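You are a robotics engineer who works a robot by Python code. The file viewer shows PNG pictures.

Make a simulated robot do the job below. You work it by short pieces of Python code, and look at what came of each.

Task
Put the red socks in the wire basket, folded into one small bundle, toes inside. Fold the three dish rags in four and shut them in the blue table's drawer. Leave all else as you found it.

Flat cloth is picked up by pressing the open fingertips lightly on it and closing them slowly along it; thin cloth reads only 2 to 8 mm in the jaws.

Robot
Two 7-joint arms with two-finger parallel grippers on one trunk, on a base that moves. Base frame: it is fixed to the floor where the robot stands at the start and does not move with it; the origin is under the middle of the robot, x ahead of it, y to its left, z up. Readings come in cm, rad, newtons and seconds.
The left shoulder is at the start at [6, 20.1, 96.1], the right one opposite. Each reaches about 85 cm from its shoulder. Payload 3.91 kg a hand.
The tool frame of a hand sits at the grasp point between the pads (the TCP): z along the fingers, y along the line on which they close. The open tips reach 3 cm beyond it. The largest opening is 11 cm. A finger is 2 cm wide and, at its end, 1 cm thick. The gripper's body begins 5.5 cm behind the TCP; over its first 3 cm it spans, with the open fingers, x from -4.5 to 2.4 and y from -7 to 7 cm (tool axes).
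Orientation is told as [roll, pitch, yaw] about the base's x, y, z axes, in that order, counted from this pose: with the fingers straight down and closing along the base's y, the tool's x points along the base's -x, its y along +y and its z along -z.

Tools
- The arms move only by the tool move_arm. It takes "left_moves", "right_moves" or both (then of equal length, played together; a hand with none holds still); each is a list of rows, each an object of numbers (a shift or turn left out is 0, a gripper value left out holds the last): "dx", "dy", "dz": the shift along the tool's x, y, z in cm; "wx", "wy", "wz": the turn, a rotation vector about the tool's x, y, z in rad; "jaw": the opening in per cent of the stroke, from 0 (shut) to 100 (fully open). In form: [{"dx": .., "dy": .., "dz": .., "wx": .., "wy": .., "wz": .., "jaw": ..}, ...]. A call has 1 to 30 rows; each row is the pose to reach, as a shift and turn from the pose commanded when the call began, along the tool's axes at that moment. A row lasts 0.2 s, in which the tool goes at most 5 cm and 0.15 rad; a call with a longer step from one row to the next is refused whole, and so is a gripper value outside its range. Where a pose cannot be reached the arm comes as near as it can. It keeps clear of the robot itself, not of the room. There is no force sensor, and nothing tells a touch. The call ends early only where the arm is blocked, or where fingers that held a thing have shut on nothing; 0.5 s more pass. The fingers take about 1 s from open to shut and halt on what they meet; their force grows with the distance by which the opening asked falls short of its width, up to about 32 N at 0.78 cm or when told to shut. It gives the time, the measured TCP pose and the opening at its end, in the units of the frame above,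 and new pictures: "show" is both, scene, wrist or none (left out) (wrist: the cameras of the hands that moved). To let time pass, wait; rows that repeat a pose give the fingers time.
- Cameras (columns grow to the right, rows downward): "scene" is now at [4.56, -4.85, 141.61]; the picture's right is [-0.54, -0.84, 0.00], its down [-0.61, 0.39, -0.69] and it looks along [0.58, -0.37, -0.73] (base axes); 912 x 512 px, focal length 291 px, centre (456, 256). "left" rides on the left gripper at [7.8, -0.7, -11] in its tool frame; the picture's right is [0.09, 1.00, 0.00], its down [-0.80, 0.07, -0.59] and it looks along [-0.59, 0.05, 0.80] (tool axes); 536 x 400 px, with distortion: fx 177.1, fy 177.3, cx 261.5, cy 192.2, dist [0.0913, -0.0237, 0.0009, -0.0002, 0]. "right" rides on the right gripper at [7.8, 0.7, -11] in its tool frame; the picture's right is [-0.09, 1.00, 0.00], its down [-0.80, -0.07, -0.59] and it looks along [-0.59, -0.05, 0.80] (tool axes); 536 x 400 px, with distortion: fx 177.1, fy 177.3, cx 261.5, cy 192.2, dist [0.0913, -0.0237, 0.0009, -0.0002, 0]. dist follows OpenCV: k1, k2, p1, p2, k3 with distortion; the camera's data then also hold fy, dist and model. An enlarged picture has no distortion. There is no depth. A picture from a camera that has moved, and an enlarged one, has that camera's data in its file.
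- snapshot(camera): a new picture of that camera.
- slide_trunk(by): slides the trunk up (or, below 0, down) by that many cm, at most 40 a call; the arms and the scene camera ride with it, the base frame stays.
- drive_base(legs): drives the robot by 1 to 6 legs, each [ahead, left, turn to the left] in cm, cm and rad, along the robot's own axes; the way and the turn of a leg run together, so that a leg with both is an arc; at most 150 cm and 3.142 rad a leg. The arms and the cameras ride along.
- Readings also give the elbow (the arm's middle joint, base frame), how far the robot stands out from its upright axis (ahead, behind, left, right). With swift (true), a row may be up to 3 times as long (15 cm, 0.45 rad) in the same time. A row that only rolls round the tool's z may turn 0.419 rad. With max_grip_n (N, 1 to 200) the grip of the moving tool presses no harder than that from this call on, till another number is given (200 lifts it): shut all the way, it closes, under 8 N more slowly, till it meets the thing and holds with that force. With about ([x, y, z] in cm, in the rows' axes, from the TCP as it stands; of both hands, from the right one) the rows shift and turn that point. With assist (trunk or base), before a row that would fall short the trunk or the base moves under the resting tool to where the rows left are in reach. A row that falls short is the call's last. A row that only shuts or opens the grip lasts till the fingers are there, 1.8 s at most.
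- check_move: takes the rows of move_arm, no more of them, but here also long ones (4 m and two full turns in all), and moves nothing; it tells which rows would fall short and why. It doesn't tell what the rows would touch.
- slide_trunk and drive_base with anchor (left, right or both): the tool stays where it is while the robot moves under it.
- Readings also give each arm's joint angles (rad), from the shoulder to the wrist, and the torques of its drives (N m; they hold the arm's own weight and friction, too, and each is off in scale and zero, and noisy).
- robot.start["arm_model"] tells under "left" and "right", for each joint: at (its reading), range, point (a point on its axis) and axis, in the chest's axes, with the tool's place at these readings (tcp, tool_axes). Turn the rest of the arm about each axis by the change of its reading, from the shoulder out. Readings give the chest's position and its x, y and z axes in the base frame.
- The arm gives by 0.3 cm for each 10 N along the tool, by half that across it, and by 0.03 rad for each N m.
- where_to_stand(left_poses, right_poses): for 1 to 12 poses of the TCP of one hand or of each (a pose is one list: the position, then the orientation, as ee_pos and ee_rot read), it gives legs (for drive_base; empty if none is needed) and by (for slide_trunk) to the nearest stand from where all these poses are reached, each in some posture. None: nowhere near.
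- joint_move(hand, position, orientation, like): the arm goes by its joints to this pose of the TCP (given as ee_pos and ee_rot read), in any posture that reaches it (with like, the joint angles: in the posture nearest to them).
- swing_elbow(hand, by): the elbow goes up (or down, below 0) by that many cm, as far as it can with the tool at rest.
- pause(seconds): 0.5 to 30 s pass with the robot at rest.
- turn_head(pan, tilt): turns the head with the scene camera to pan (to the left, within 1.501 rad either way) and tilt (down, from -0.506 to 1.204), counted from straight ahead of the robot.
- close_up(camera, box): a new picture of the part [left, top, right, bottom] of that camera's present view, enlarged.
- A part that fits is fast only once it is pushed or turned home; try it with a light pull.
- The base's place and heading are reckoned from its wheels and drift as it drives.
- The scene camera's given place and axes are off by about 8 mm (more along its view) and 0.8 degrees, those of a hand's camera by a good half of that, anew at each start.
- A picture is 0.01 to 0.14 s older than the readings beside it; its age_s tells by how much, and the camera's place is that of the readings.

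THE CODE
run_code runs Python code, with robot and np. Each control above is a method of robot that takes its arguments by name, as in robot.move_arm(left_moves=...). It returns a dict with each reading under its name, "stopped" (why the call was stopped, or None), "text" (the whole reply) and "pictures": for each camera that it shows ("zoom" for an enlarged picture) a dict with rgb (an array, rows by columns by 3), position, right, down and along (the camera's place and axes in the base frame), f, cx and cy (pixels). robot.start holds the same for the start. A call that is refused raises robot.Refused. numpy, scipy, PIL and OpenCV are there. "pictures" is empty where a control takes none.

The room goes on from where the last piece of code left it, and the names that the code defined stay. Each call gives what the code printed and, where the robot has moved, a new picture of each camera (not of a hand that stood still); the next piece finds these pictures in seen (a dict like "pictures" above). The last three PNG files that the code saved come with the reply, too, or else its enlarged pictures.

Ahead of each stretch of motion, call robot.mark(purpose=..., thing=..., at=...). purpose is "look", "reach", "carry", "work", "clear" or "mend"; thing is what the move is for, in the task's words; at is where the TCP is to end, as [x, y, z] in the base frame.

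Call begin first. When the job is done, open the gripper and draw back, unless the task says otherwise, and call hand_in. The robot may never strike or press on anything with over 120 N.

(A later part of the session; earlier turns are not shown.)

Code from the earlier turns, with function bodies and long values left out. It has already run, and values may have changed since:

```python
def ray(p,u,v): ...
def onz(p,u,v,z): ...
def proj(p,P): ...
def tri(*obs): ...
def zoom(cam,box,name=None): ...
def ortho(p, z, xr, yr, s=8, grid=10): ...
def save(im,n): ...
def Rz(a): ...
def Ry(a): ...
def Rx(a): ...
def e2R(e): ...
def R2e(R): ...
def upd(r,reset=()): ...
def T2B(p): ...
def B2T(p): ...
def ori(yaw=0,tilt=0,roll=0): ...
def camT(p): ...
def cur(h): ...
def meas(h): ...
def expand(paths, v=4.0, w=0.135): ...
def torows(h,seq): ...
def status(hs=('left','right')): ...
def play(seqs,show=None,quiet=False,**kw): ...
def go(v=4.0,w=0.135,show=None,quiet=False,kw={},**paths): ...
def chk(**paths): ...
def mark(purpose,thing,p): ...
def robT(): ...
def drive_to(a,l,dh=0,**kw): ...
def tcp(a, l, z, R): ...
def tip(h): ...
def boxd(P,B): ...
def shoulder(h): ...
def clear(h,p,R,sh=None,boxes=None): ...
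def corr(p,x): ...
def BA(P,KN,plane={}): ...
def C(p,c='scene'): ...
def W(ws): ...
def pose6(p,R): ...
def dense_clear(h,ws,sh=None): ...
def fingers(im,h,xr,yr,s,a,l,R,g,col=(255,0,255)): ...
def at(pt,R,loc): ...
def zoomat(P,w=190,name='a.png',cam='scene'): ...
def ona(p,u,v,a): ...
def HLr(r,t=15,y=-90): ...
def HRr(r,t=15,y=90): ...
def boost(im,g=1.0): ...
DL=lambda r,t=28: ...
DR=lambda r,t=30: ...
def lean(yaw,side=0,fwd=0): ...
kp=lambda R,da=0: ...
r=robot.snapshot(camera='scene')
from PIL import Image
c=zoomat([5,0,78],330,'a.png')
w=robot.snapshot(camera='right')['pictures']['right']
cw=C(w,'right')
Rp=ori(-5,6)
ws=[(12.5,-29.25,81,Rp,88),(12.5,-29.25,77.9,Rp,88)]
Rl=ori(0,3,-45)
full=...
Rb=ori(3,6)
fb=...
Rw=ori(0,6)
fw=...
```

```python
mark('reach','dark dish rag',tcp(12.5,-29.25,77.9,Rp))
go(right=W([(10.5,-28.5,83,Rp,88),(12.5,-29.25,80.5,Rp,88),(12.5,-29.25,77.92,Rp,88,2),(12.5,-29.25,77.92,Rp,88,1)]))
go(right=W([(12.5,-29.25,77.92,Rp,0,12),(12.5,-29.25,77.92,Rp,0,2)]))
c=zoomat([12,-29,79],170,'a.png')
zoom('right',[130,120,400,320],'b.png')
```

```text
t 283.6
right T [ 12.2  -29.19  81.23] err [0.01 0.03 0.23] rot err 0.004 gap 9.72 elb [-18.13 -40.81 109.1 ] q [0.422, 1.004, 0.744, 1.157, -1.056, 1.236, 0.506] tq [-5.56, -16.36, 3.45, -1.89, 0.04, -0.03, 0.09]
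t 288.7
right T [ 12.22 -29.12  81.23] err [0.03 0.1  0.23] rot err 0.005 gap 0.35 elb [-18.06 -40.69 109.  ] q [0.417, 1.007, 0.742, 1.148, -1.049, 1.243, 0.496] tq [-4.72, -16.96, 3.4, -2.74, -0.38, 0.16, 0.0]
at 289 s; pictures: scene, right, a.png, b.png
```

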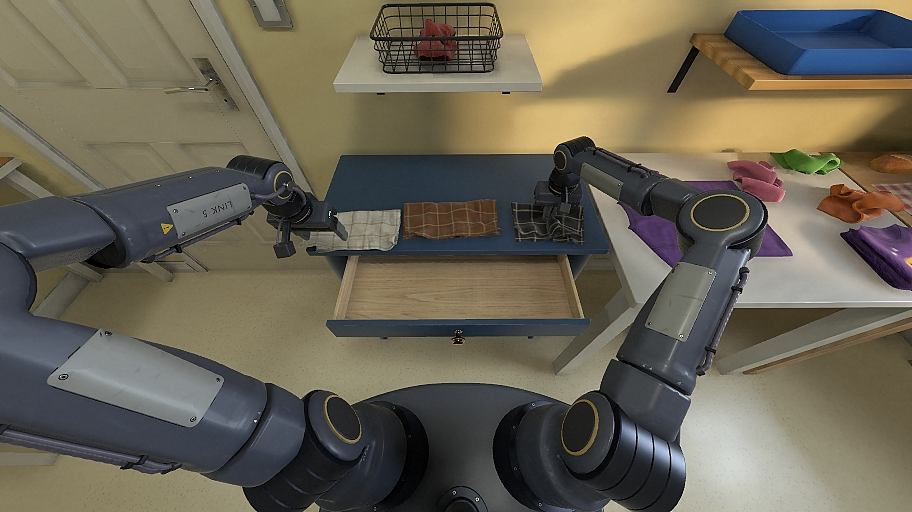

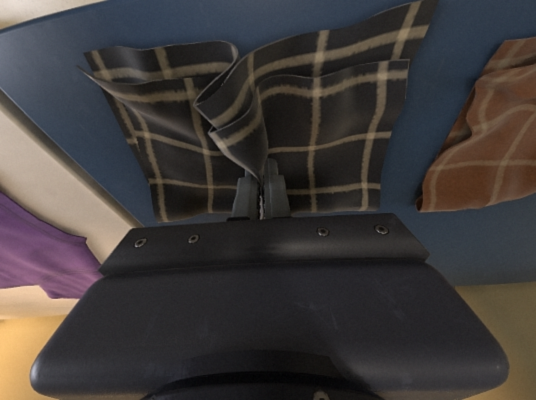

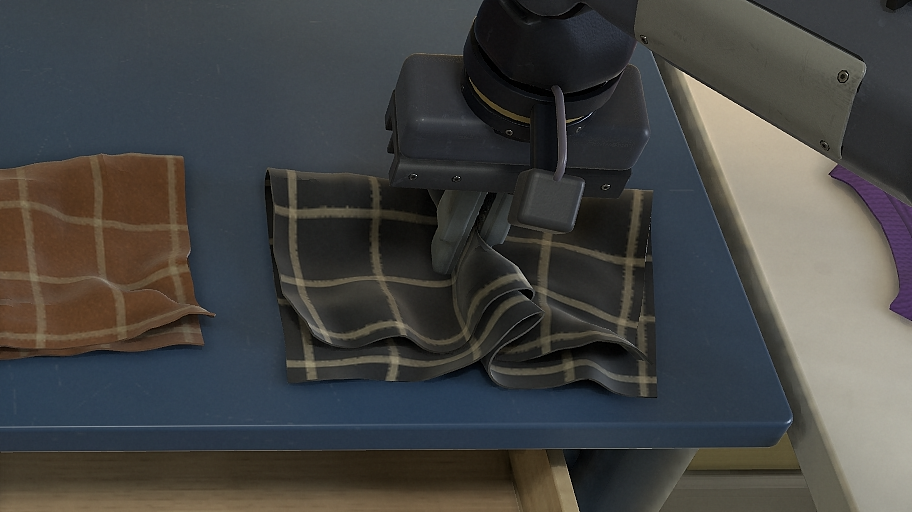

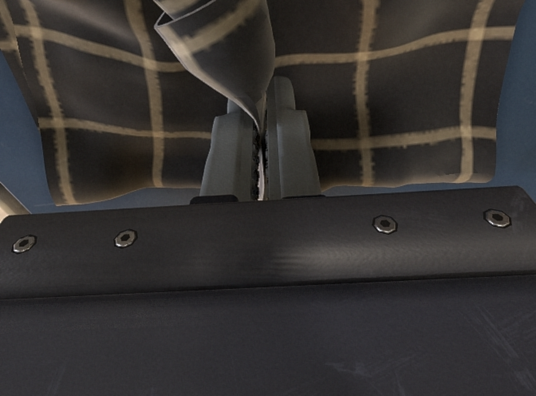

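```python
status(('right',))
mark('work','dark dish rag',tcp(9.5,-29.25,89.5,Rp))
go(v=2.0,right=W([(12.3,-29.25,82,Rp,0),(9.5,-29.25,89.5,Rp,0)]))
c=zoomat([9,-29,84],170,'a.png')
w=robot.snapshot(camera='left')['pictures']['left']; save(w['rgb'],'b.png')
```

```text
right T [ 12.22 -29.12  81.23] err [0.03 0.1  0.23] rot err 0.005 gap 0.35 elb [-18.06 -40.69 109.  ] q [0.417, 1.007, 0.742, 1.148, -1.049, 1.243, 0.496] tq [-4.72, -16.96, 3.4, -2.74, -0.38, 0.16, 0.0]
t 291.3
right T [  9.18 -29.11  92.61] err [-0.01  0.11  0.03] rot err 0.005 gap 0.35 elb [-21.89 -40.71 115.  ] q [0.408, 0.798, 0.82, 1.183, -0.939, 1.419, 0.48] tq [-5.9, -18.19, 4.58, -3.85, -0.22, 0.04, 0.05]
at 292 s; pictures: scene, right, a.png, b.png
```

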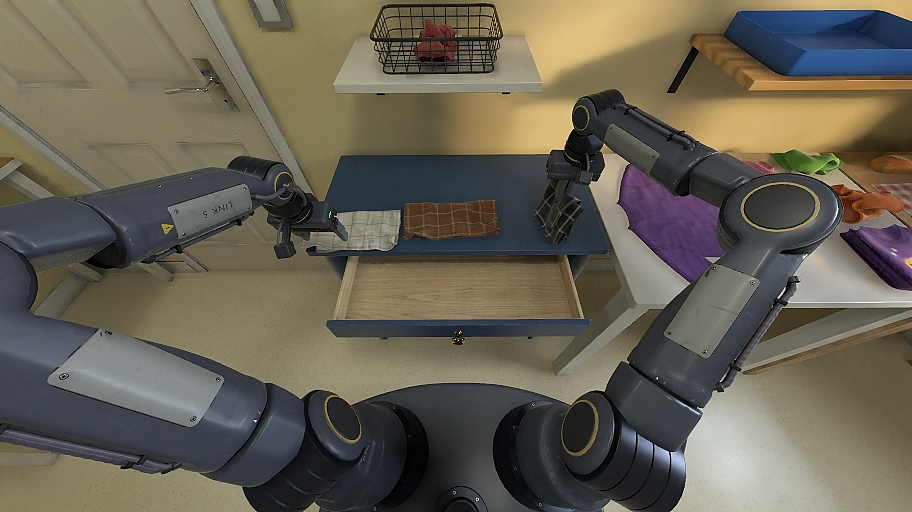

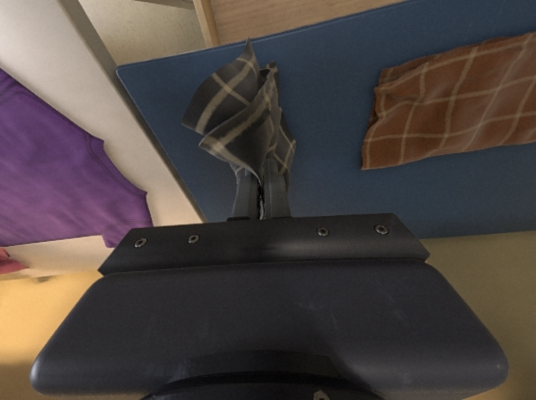

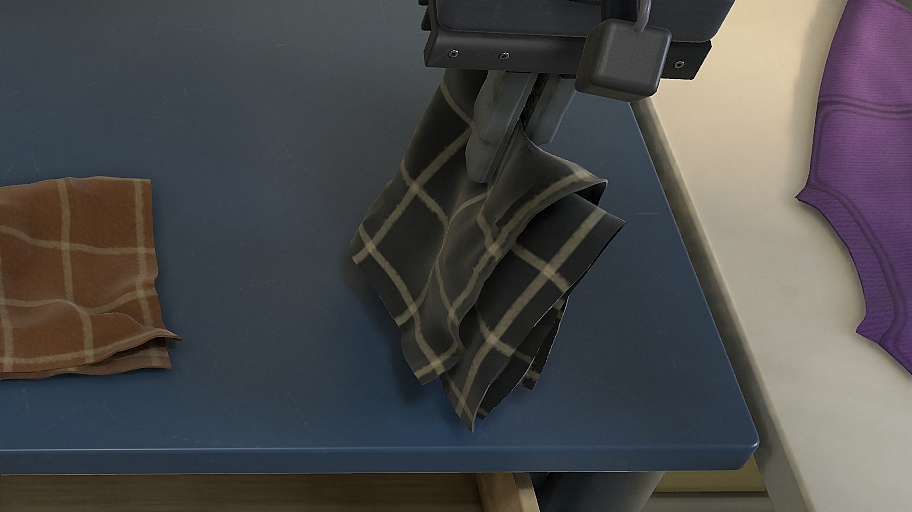

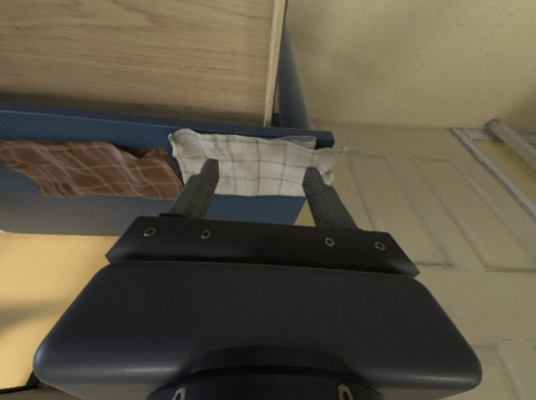

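```python
w=robot.snapshot(camera='right')['pictures']['right']; cw=C(w,'right')
z=C(zoom('right',[160,20,340,220],'b.png'),'right')
print(z['rgb'].shape)
for nm,a,b in (('low near corner',(472,430),(249,39)),('top near corner',(422,383),(275,65)),('far corner',(352,255),(295,141)),('pleat lower near',(624,221),(183,123)),('pleat top near',(606,182),(199,145))):
    print(nm,tri((c,)+a,(cw,)+b))
```

```text
(396, 536, 3)
low near corner (array([  1.44, -29.06,  79.8 ]), [0.17, 0.17])
top near corner (array([  3.64, -26.84,  80.78]), [0.11, 0.11])
far corner (array([ 12.15, -24.94,  80.72]), [0.18, 0.18])
pleat lower near (array([  4.15, -33.3 ,  91.3 ]), [0.1, 0.1])
pleat top near (array([  4.96, -32.19,  92.91]), [0.08, 0.08])
at 292 s; pictures: b.png
```

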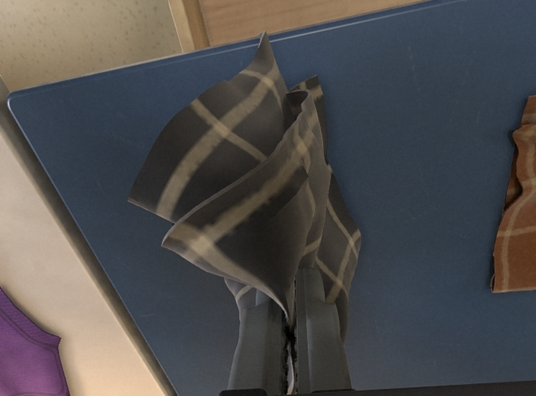

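```python
A=-6.2
path=[(0,-29,89.3,ori(-3,4,-4),0),(A,-29.3,85.5,ori(0,3,-12),0),(A,-29.3,80,ori(0,3,-22),0),(A,-26.5,76.8,ori(0,3,-30),0),(A,-21.5,73.5,ori(0,3,-38),0),(A,-18,70.6,ori(0,3,-43),0),(A,-15.7,69.0,ori(0,3,-45),0)]
print(dense_clear('right',path)); chk(right=W(path))
mark('carry','dark dish rag',tcp(*path[-1][:4]))
go(v=2.6,right=W(path))
c=zoomat([-6,-20,69],200,'a.png')
```

```text
(np.float64(52.4), 9.5)
every row is in reach
t 296.4
right T [ -6.36 -13.43  71.15] err [-0.05  0.15 -0.02] rot err 0.006 gap 0.35 elb [-11.85 -22.27 106.1 ] q [-0.145, 1.304, 0.469, 1.6, -1.374, 1.63, 1.468] tq [-5.7, -16.24, 3.92, -1.51, -0.17, 0.9, -0.06]
at 296 s; pictures: scene, right, a.png
```

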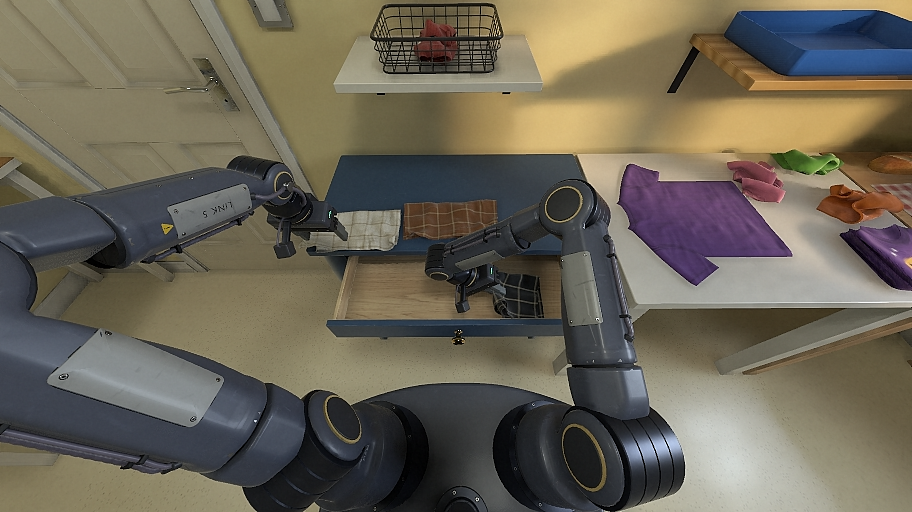

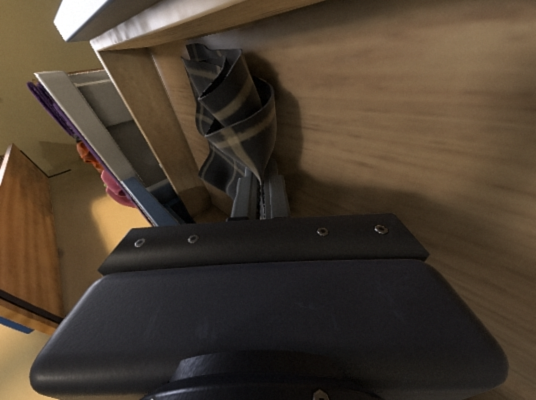

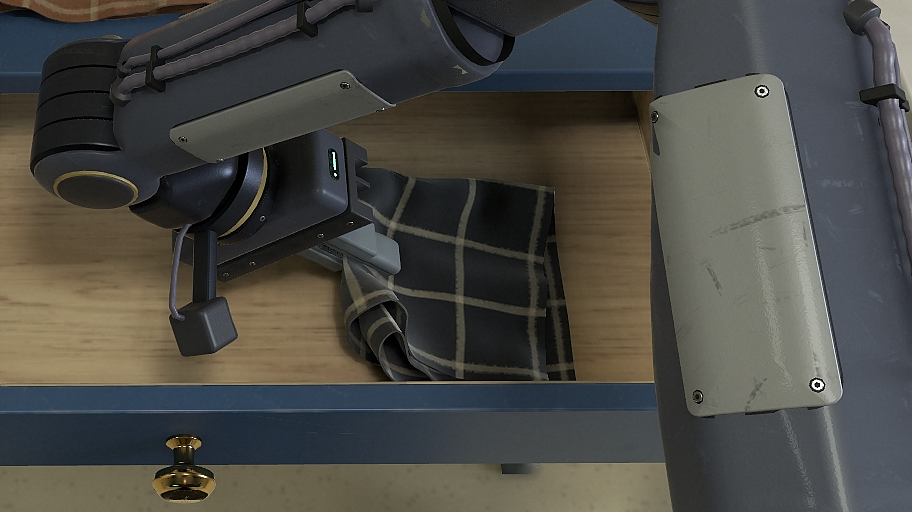

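```python
c=zoomat([-8,-17,69],100,'a.png')
z=C(zoom('right',[150,20,350,220]),'right'); save(boost(z['rgb'],0.6),'b.png')
save(boost(ortho(c,67.8,(-17,3),(-30,-5),30,5),0.7),'c.png')
```

```text
at 296 s; pictures: a.png, b.png, c.png
```

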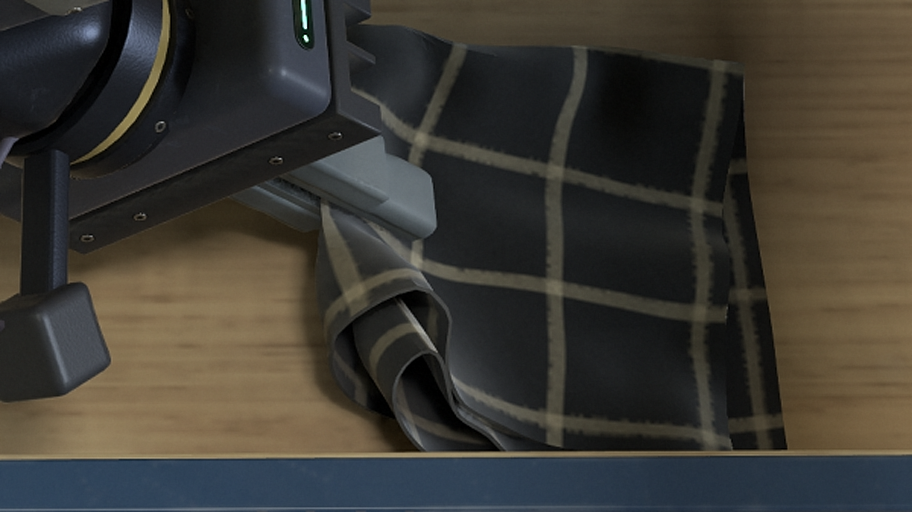

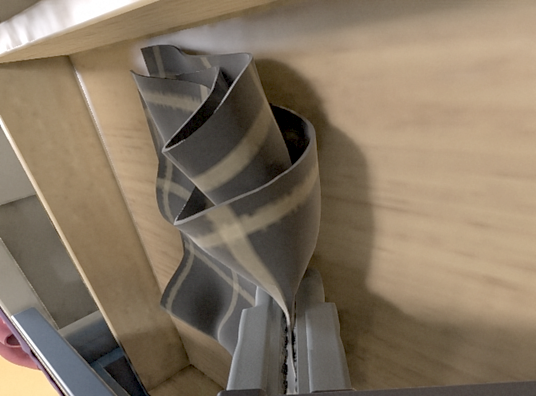

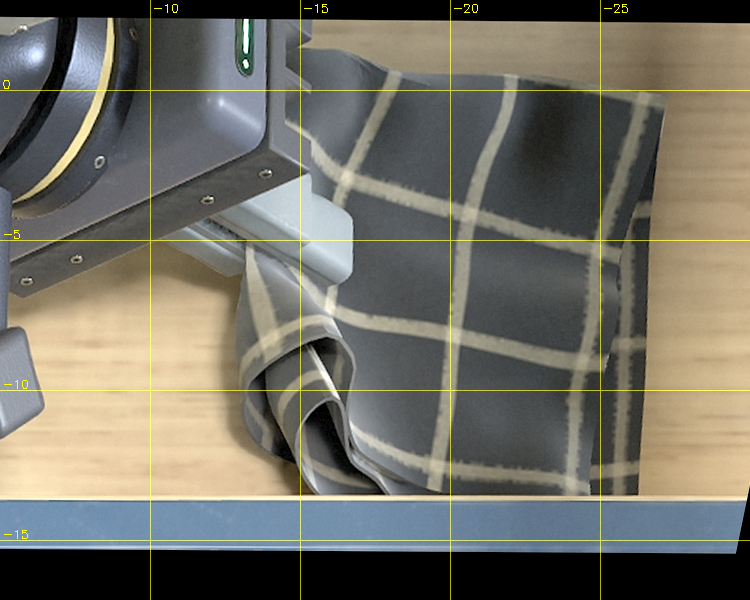

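```python
Rl=ori(0,3,-45)
rel=[(A,-15.7,69.4,Rl,26,3),(A,-15.7,69.4,Rl,26,1),(A,-12.5,69.7,Rl,26,2),(A,-8.5,70.3,Rl,26,2),(A,-6.5,74,ori(0,3,-40),26),(A,-9,82,ori(0,5,-25),26),(A,-20,88,ori(0,8,-8),26)]
chk(right=W(rel))
mark('clear','dark dish rag',tcp(*rel[4][:4]))
go(v=3.5,right=W(rel[:5]))
c=zoomat([-8,-17,69],120,'a.png')
z=C(zoom('right',[130,20,350,220]),'right'); save(boost(z['rgb'],0.6),'b.png')
```

```text
every row is in reach
t 298.9
right T [-6.43 -4.42 76.31] err [-0.11  0.15 -0.03] rot err 0.005 gap 2.83 elb [-12.91 -17.68 107.8 ] q [-0.3, 1.302, 0.579, 1.438, -1.241, 1.723, 1.417] tq [-6.0, -18.31, 4.51, -2.0, -0.21, 0.91, 0.02]
at 299 s; pictures: scene, right, a.png, b.png
```

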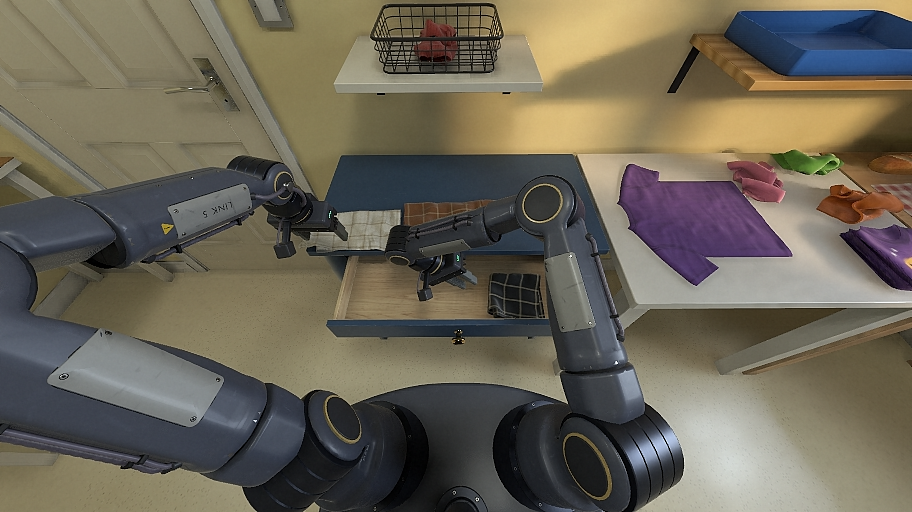

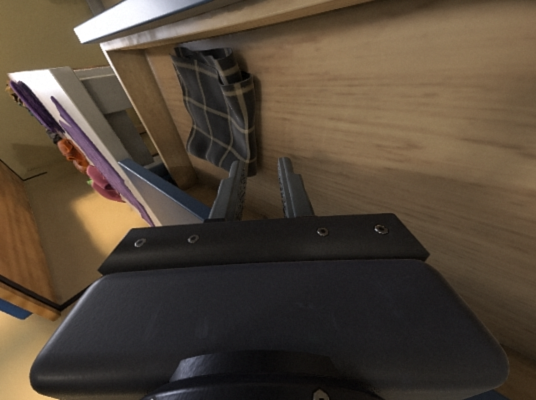

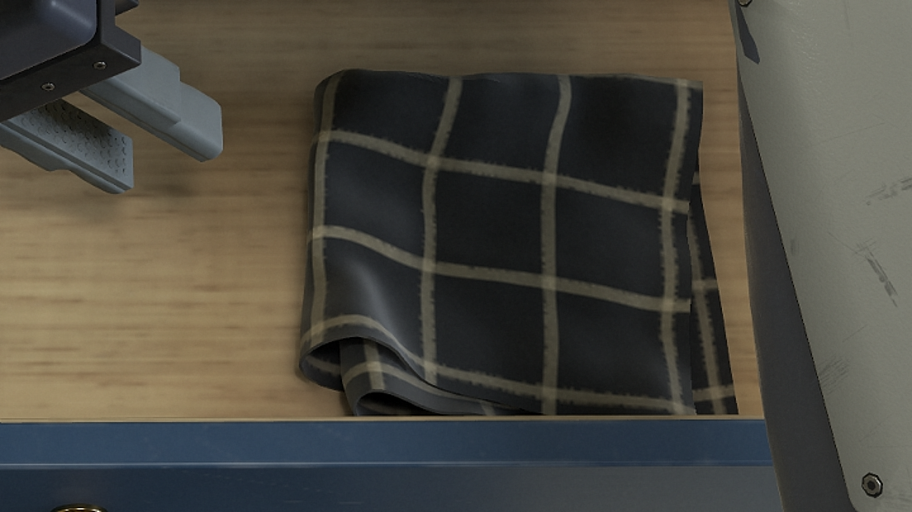

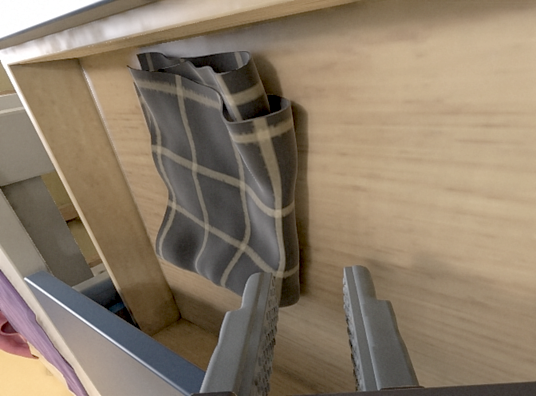

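```python
save(boost(ortho(c,68.2,(-17,3),(-30,-5),24,5),0.7),'c.png')
z=C(zoom('left',[160,100,360,230]),'left'); save(boost(z['rgb'],1.2),'b.png')
c2=zoomat([9,27,78],130,'a.png')
```

```text
at 299 s; pictures: c.png, b.png, a.png
```

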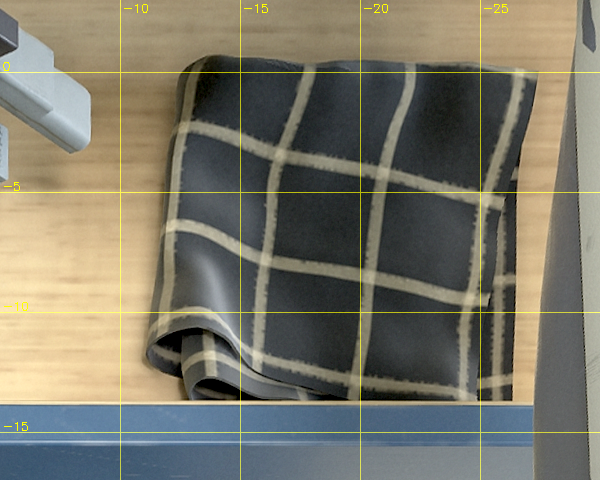

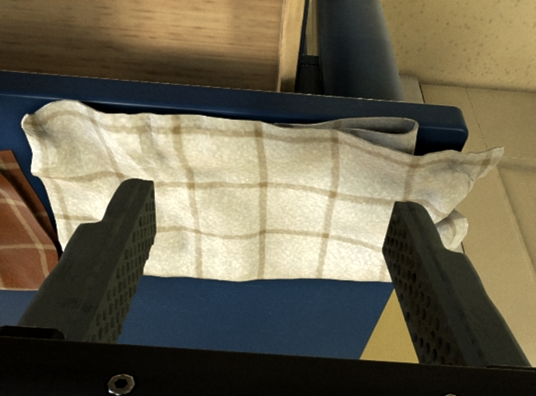

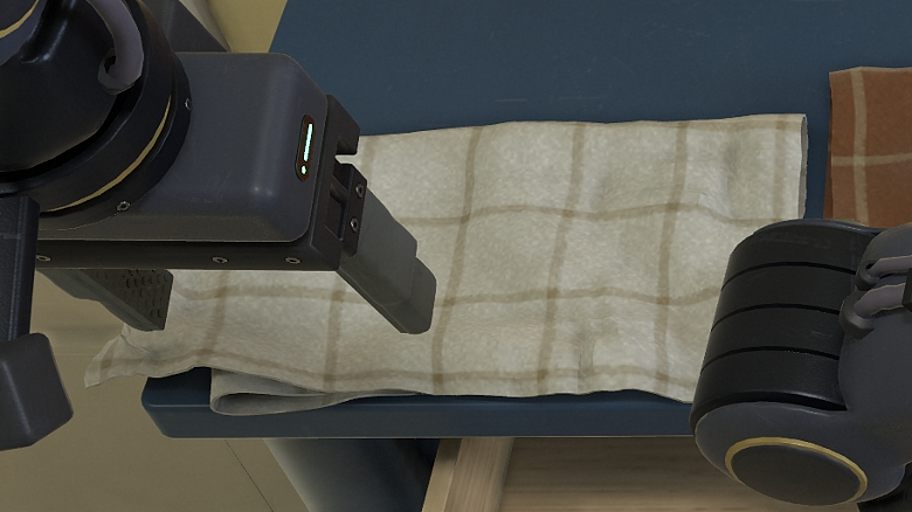

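```python
Rb=ori(2,6); A=-6.2
reach_b=[(-5,-5,81,ori(0,4,-24),50),(2,-3,83.5,ori(1,5,-10),75),(10.5,-1.7,82.8,Rb,88),(12.8,-1.5,80.5,Rb,88),(12.8,-1.5,77.92,Rb,88,2),(12.8,-1.5,77.92,Rb,88,1)]
d=16.4
lay_b=[(12.5,-1.5,82,Rb,0),(9,-2.5,89,Rb,0),(0,-8,89,ori(1,4,-4),0),(A,-28.3+d,85.5,ori(0,3,-12),0),(A,-28.6+d,80.5,ori(0,3,-22),0),(A,-26.5+d,76.8,ori(0,3,-30),0),(A,-21.5+d,73.5,ori(0,3,-38),0),(A,-18+d,70.6,ori(0,3,-43),0),(A,-15.7+d,69.0,ori(0,3,-45),0),(A,-8.5+d,70.3,Rl,26)]
print(dense_clear('right',reach_b+lay_b)); chk(right=W(reach_b[:5]+lay_b))
Rw=ori(1,6)
reach_w=[(8,27.3,83,Rw,88),(10.3,27.3,80.5,Rw,88),(10.3,27.3,77.92,Rw,88)]
lay_w=[(8,27,89,Rw,0),(A,24.5,86,ori(0,3,12),0),(A,25,80,ori(0,3,22),0),(A,23.5,76.8,ori(0,3,28),0),(A,13.5,69,ori(0,3,38),0),(A,7,71,ori(0,3,38),26)]
chk(left=W(reach_w+lay_w))
```

```text
(np.float64(61.3), 4.4)
every row is in reach
left hand would fall short: row 9, 10, 11, 12 (row 9: the arm would meet the other arm; short by 1.5 cm and 0.035 rad; the last pose is in reach with the trunk moved by -35.0 cm; with assist the robot looks for a place from which the rows are in reach)
at 299 s; pictures: scene
```

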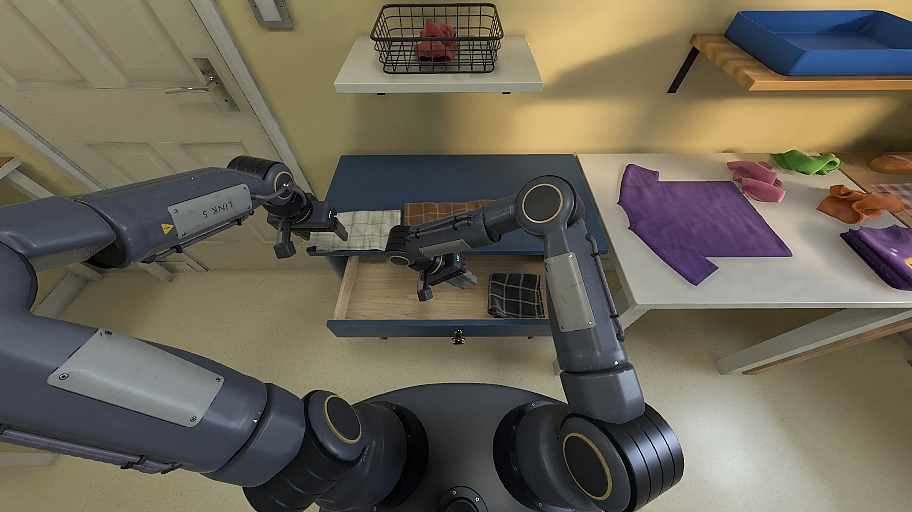

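```python
for uv in ((475,130),(462,220),(447,300),(438,385),(805,116),(803,215),(85,385),(212,405),(310,393)):
    print(uv,onz(c2,*uv,78.3))
c3=zoomat([12,-1,78],130,'a.png')
Rw=ori(1,4)
LW=[(1,27.2,86.5,ori(0,13),76),(5,27.3,84.5,ori(0,8),84),(8.5,27.3,82.6,Rw,88),(10,27.3,80.5,Rw,88),(10,27.3,77.92,Rw,88,2),(10,27.3,77.92,Rw,88,1)]
print(dense_clear('left',LW+[(10,27.3,89.5,Rw,0)]))
chk(left=W(LW+[(10,27.3,89.5,Rw,0)]),right=W(reach_b+[(9,-2.5,89,Rb,0)]))
```

```text
(475, 130) [16.16 27.84 78.3 ]
(462, 220) [11.04 27.34 78.3 ]
(447, 300) [ 6.78 27.06 78.3 ]
(438, 385) [ 2.52 26.51 78.3 ]
(805, 116) [16.83 13.83 78.3 ]
(803, 215) [11.17 13.3  78.3 ]
(85, 385) [ 2.64 40.27 78.3 ]
(212, 405) [ 1.63 35.05 78.3 ]
(310, 393) [ 2.17 31.4  78.3 ]
(np.float64(55.9), 5.6)
every row is in reach
at 299 s; pictures: scene, a.png
```

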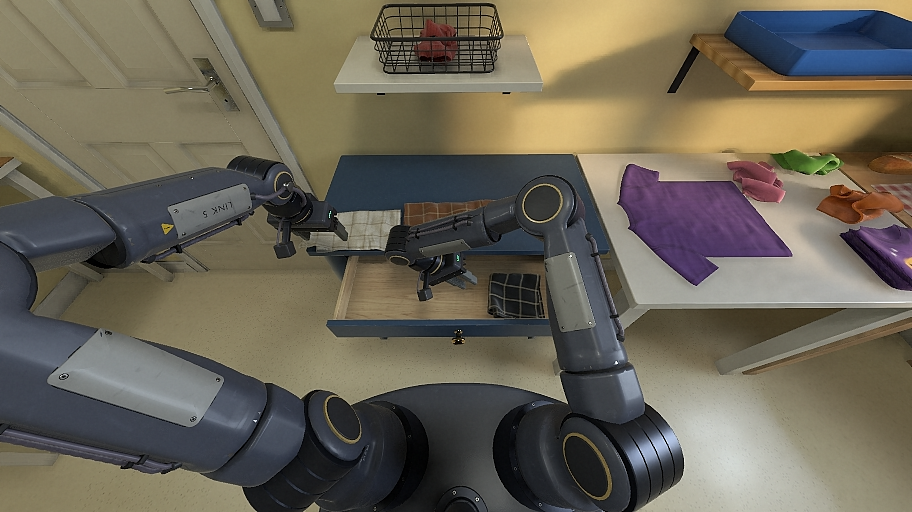

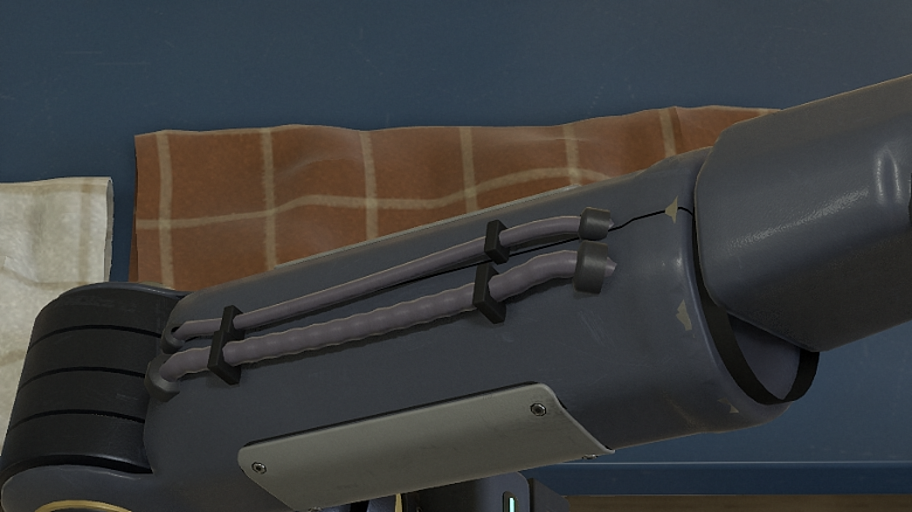

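```python
Rw=ori(4,4)
LW=[(1,27.2,86.5,ori(1,13),76),(5,27.3,84.5,ori(3,8),84),(8.5,27.3,82.6,Rw,88),(10,27.3,80.5,Rw,88),(10,27.3,77.92,Rw,88,2),(10,27.3,77.92,Rw,88,1)]
mark('reach','brown and white dish rags',tcp(12.8,-1.5,77.92,Rb))
go(left=W(LW),right=W(reach_b))
go(left=W([(10,27.3,77.92,Rw,0,12),(10,27.3,77.92,Rw,0,1)]),right=W([(12.8,-1.5,77.92,Rb,0,12),(12.8,-1.5,77.92,Rb,0,1)]))
c=zoomat([11,13,79],230,'a.png')
```

```text
t 301.5
left T [ 9.77 27.34 81.26] err [-0.02  0.05  0.28] rot err 0.005 gap 9.56 elb [-20.34  34.63 112.4 ] q [0.447, 0.883, 0.548, 1.218, 2.29, -1.154, -2.805] tq [-5.02, -14.11, 2.46, -3.41, 0.06, -0.4, -0.04]
right T [12.4  -1.39 81.23] err [-0.09  0.12  0.23] rot err 0.005 gap 9.64 elb [-11.4 -23.9 104.8] q [-0.084, 1.325, 0.855, 0.888, -1.225, 1.398, 0.785] tq [-5.62, -16.9, 3.23, -2.05, 0.02, 0.17, -0.04]
t 308.4
left T [ 9.78 27.35 81.25] err [-0.01  0.07  0.27] rot err 0.003 gap 0.35 elb [-20.34  34.63 112.4 ] q [0.447, 0.883, 0.55, 1.215, 2.288, -1.157, -2.806] tq [-5.43, -13.28, 2.61, -2.97, 0.1, -0.17, 0.01]
right T [12.44 -1.35 81.23] err [-0.05  0.16  0.23] rot err 0.006 gap 1.11 elb [-11.4 -23.9 104.9] q [-0.086, 1.323, 0.85, 0.887, -1.216, 1.395, 0.777] tq [-5.36, -17.05, 3.08, -1.62, -0.24, 0.06, 0.02]
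at 308 s; pictures: scene, right, left, a.png
```

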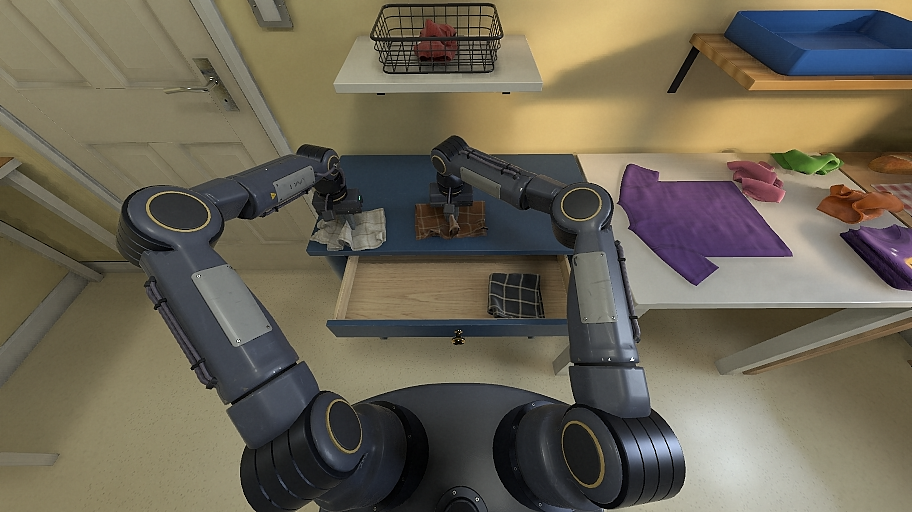

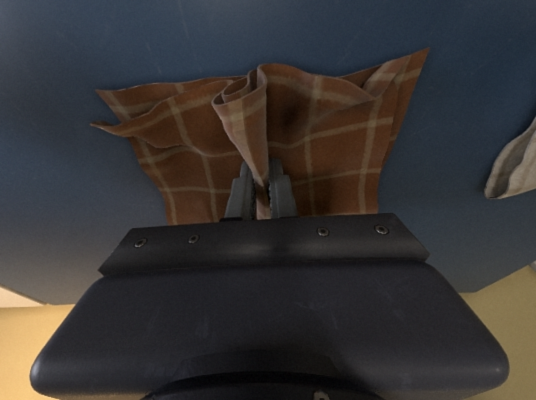

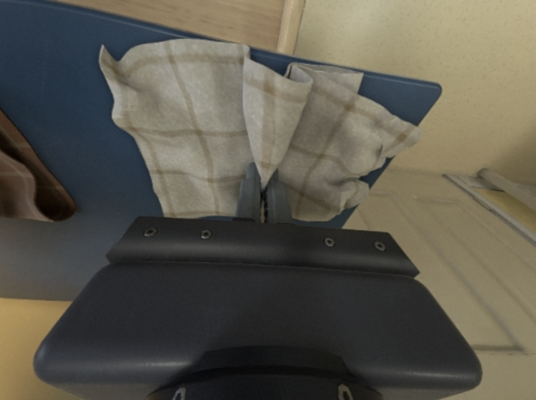

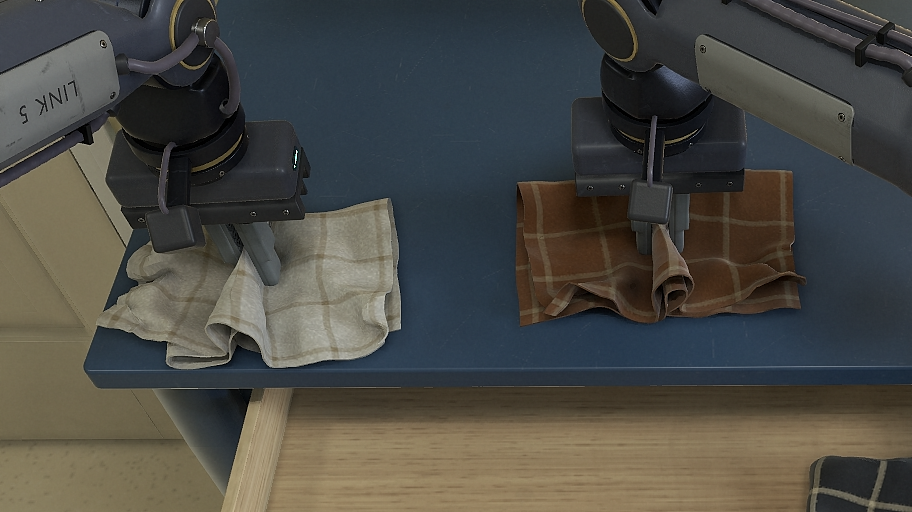

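```python
c=zoomat([9,-1.5,79],100,'a.png')
z=C(zoom('right',[160,30,380,230]),'right'); save(boost(z['rgb'],0.7),'b.png')
c=zoomat([7,27,79],100,'c.png')
```

```text
at 308 s; pictures: a.png, b.png, c.png
```

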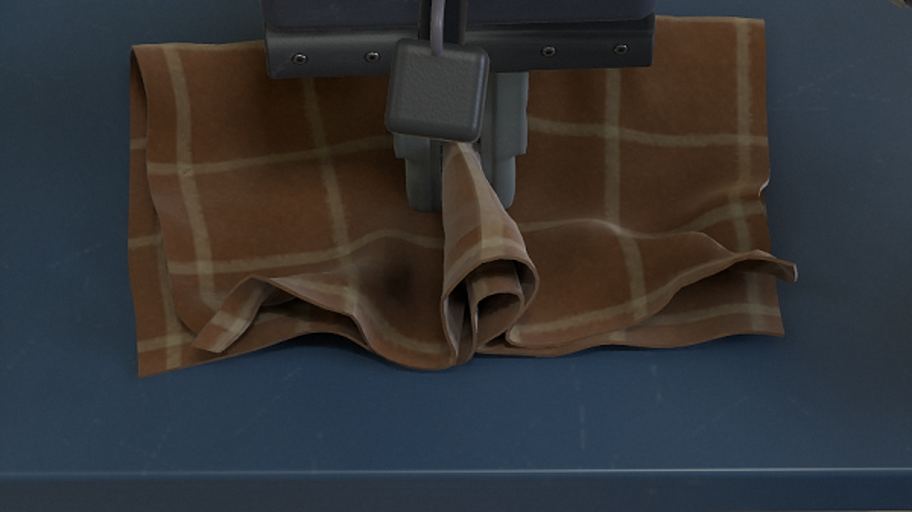

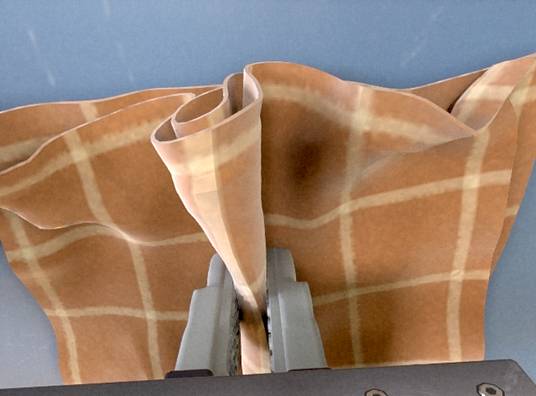

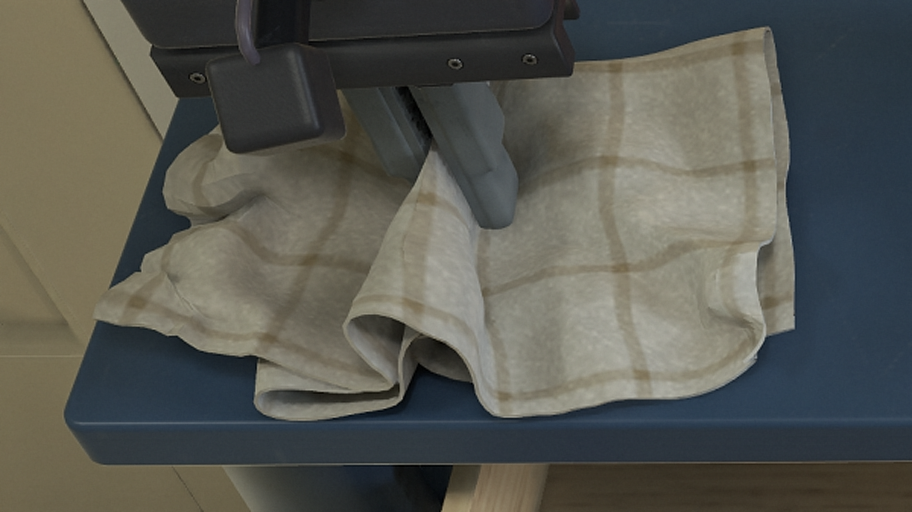

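```python
mark('work','brown and white dish rags',tcp(9,-2.5,89.5,Rb))
go(v=2.0,left=W([(10,27.3,82,Rw,0),(9,27.3,90,Rw,0)]),right=W([(12.5,-1.5,82,Rb,0),(9,-2.5,89.5,Rb,0)]))
c=zoomat([7,27,85],120,'a.png')
z=C(zoom('left',[160,20,380,230]),'left'); save(boost(z['rgb'],1),'b.png')
c3=zoomat([7,-2,85],120,'c.png')
```

```text
t 310.6
left T [ 8.78 27.3  93.11] err [-0.01  0.02  0.05] rot err 0.002 gap 0.35 elb [-23.41  33.37 117.  ] q [0.394, 0.717, 0.604, 1.129, 2.384, -1.395, -2.866] tq [-5.05, -17.05, 4.3, -4.71, 0.04, -0.09, 0.04]
right T [ 8.59 -2.37 92.59] err [-0.09  0.14  0.01] rot err 0.005 gap 1.08 elb [-14.08 -26.2  111.4 ] q [-0.096, 1.1, 0.92, 0.998, -1.119, 1.555, 0.824] tq [-6.4, -18.89, 4.71, -3.1, -0.26, -0.05, 0.05]
at 313 s; pictures: scene, right, left, a.png, b.png, c.png
```

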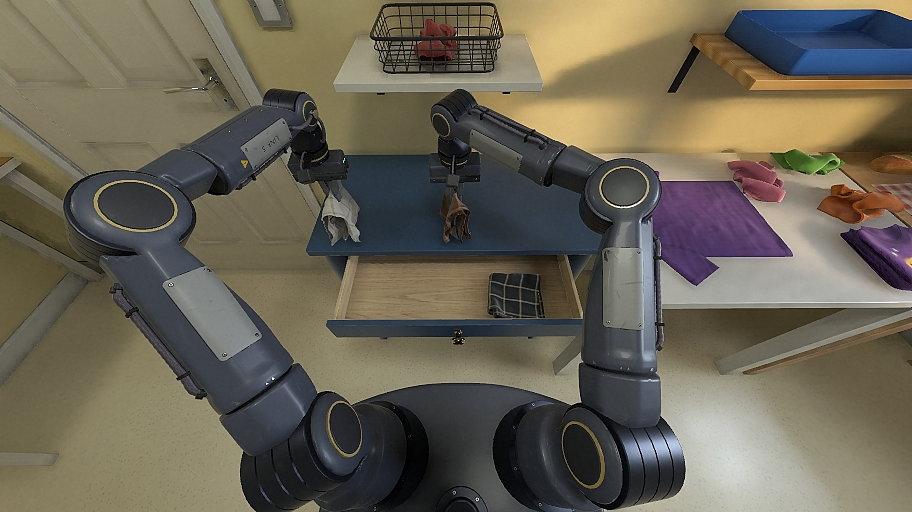

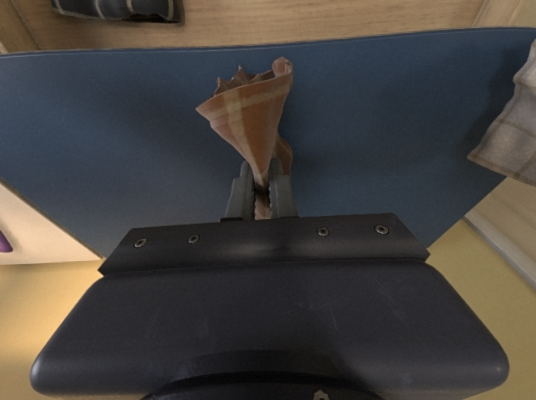

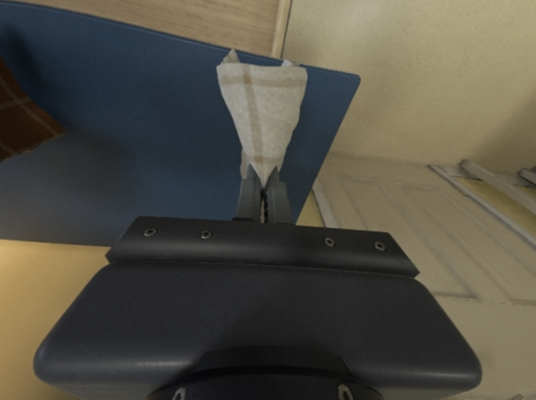

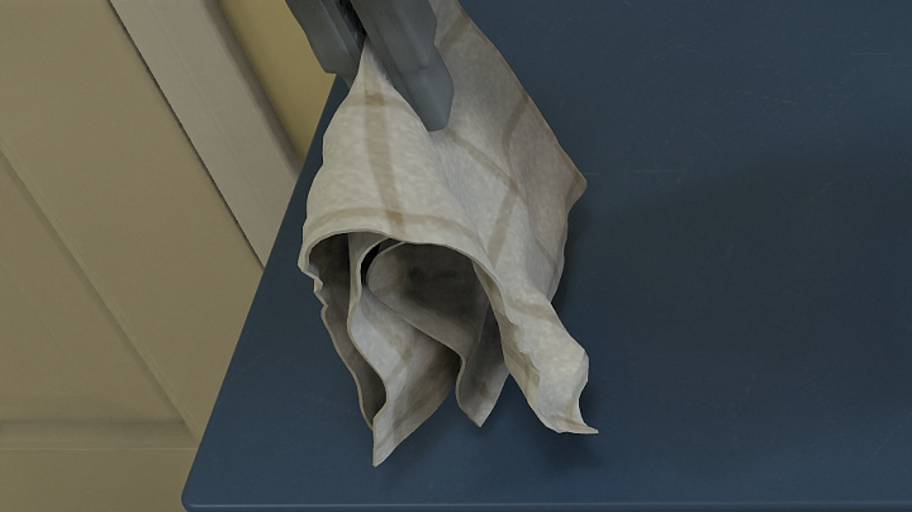

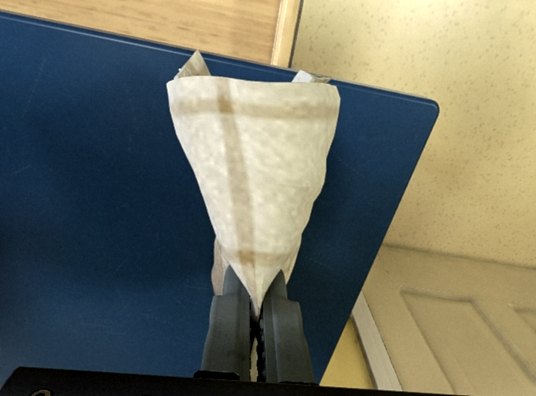

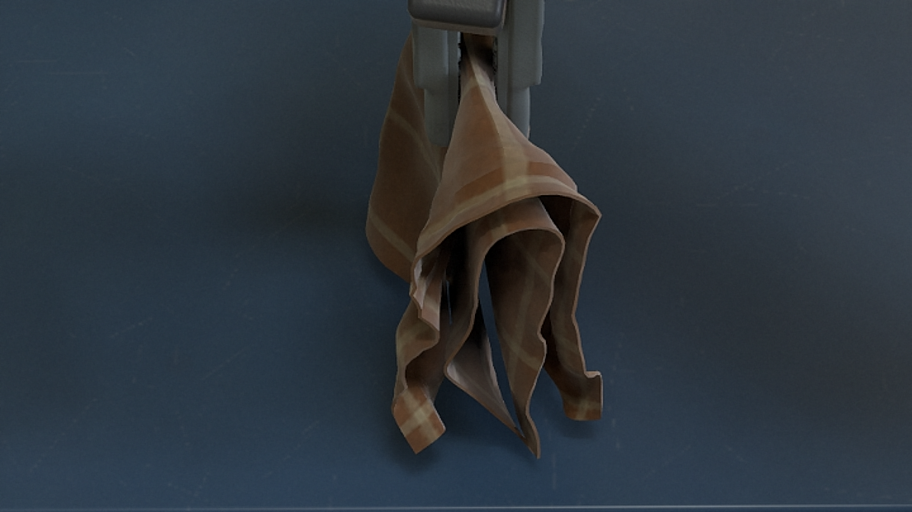

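```python
A=-6.8; d=16.6
lay_b=[(0,-7,89.3,ori(1,4,-4),0),(A,-27.5+d,85.5,ori(0,3,-12),0),(A,-28.4+d,80.5,ori(0,3,-22),0),(A,-26.5+d,76.9,ori(0,3,-30),0),(A,-21.5+d,73.6,ori(0,3,-38),0),(A,-18+d,70.8,ori(0,3,-43),0),(A,-15.7+d,69.2,ori(0,3,-45),0)]
rel_b=[(A,-15.7+d,69.5,Rl,30,3),(A,-15.7+d,69.5,Rl,30,1),(A,-12.5+d,69.8,Rl,30,2),(A,-8.5+d,70.4,Rl,30,2),(A,-7+d,74,ori(0,3,-38),30)]
chk(right=W(lay_b+[w[:5] for w in rel_b]))
mark('carry','brown dish rag',tcp(*lay_b[-1][:4]))
go(v=2.6,right=W(lay_b))
c=zoomat([-6,-3,69],140,'a.png')
z=C(zoom('right',[150,20,350,220]),'right'); save(boost(z['rgb'],0.6),'b.png')
```

```text
every row is in reach
t 317.6
right T [-6.99  3.1  71.3 ] err [-0.08  0.08 -0.07] rot err 0.004 gap 0.38 elb [-14.46  -8.36 102.1 ] q [-0.51, 1.559, 0.497, 1.087, -1.199, 1.784, 1.381] tq [-4.78, -20.1, 3.52, -2.32, -0.45, 0.79, 0.01]
at 318 s; pictures: scene, right, a.png, b.png
```

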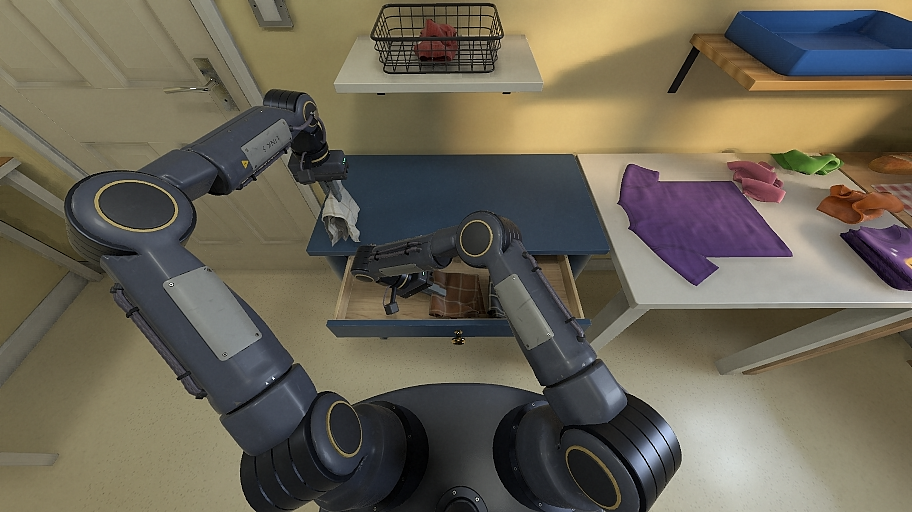

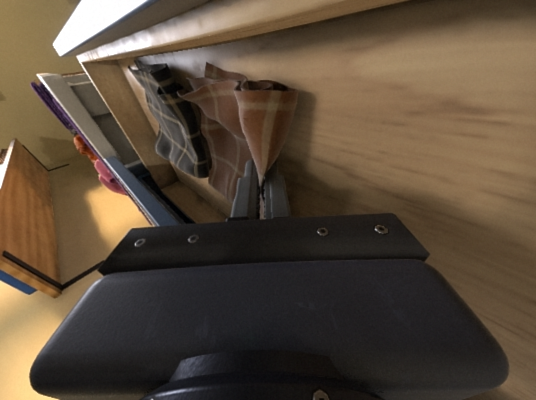

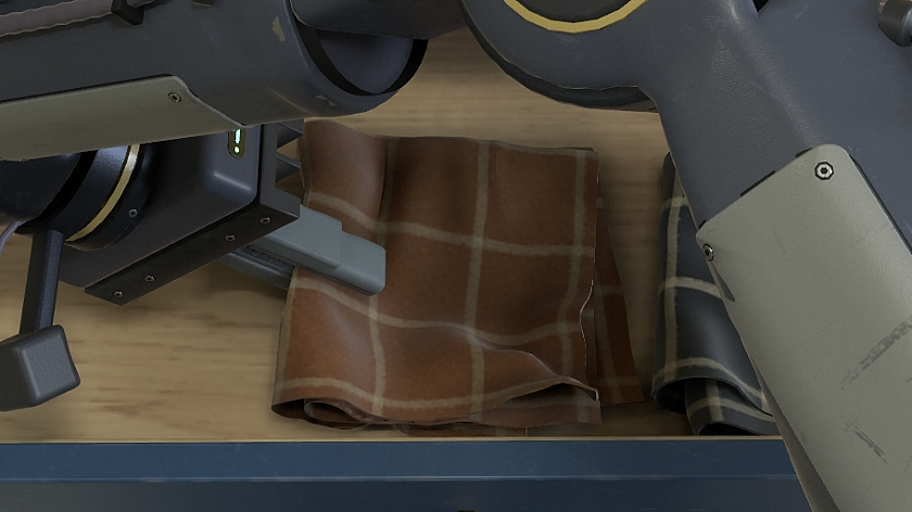

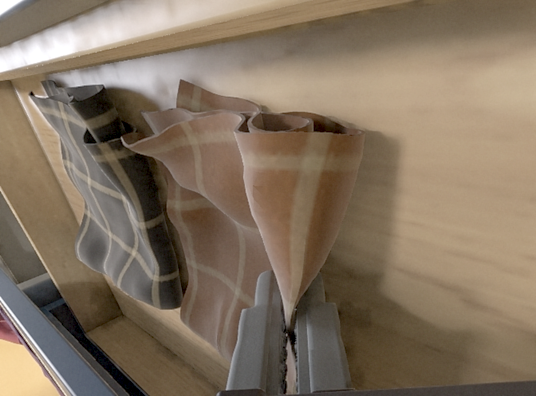

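```python
ret=[(A-1,4,80,ori(0,6,-22),30),(A-3,-8,83,ori(0,10,-6),30),(-13,-22,83,ori(0,14,0),30)]
chk(right=W([w[:5] for w in rel_b]+ret))
mark('clear','brown dish rag',tcp(*ret[-1][:4]))
go(v=4.0,right=W(rel_b+ret))
c=zoomat([-6,0,69],230,'a.png')
save(boost(ortho(c,68.2,(-17,3),(-34,30),14,5),0.7),'b.png')
```

```text
every row is in reach
t 323.0
right T [-13.85 -21.91  86.11] err [-0.12  0.09 -0.02] rot err 0.006 gap 3.29 elb [-36.5  -39.67 124.9 ] q [0.602, 0.278, 0.894, 2.292, -0.979, 0.763, 0.972] tq [-3.0, -8.8, 2.49, -4.29, -0.38, 0.0, 0.01]
at 324 s; pictures: scene, right, a.png, b.png
```

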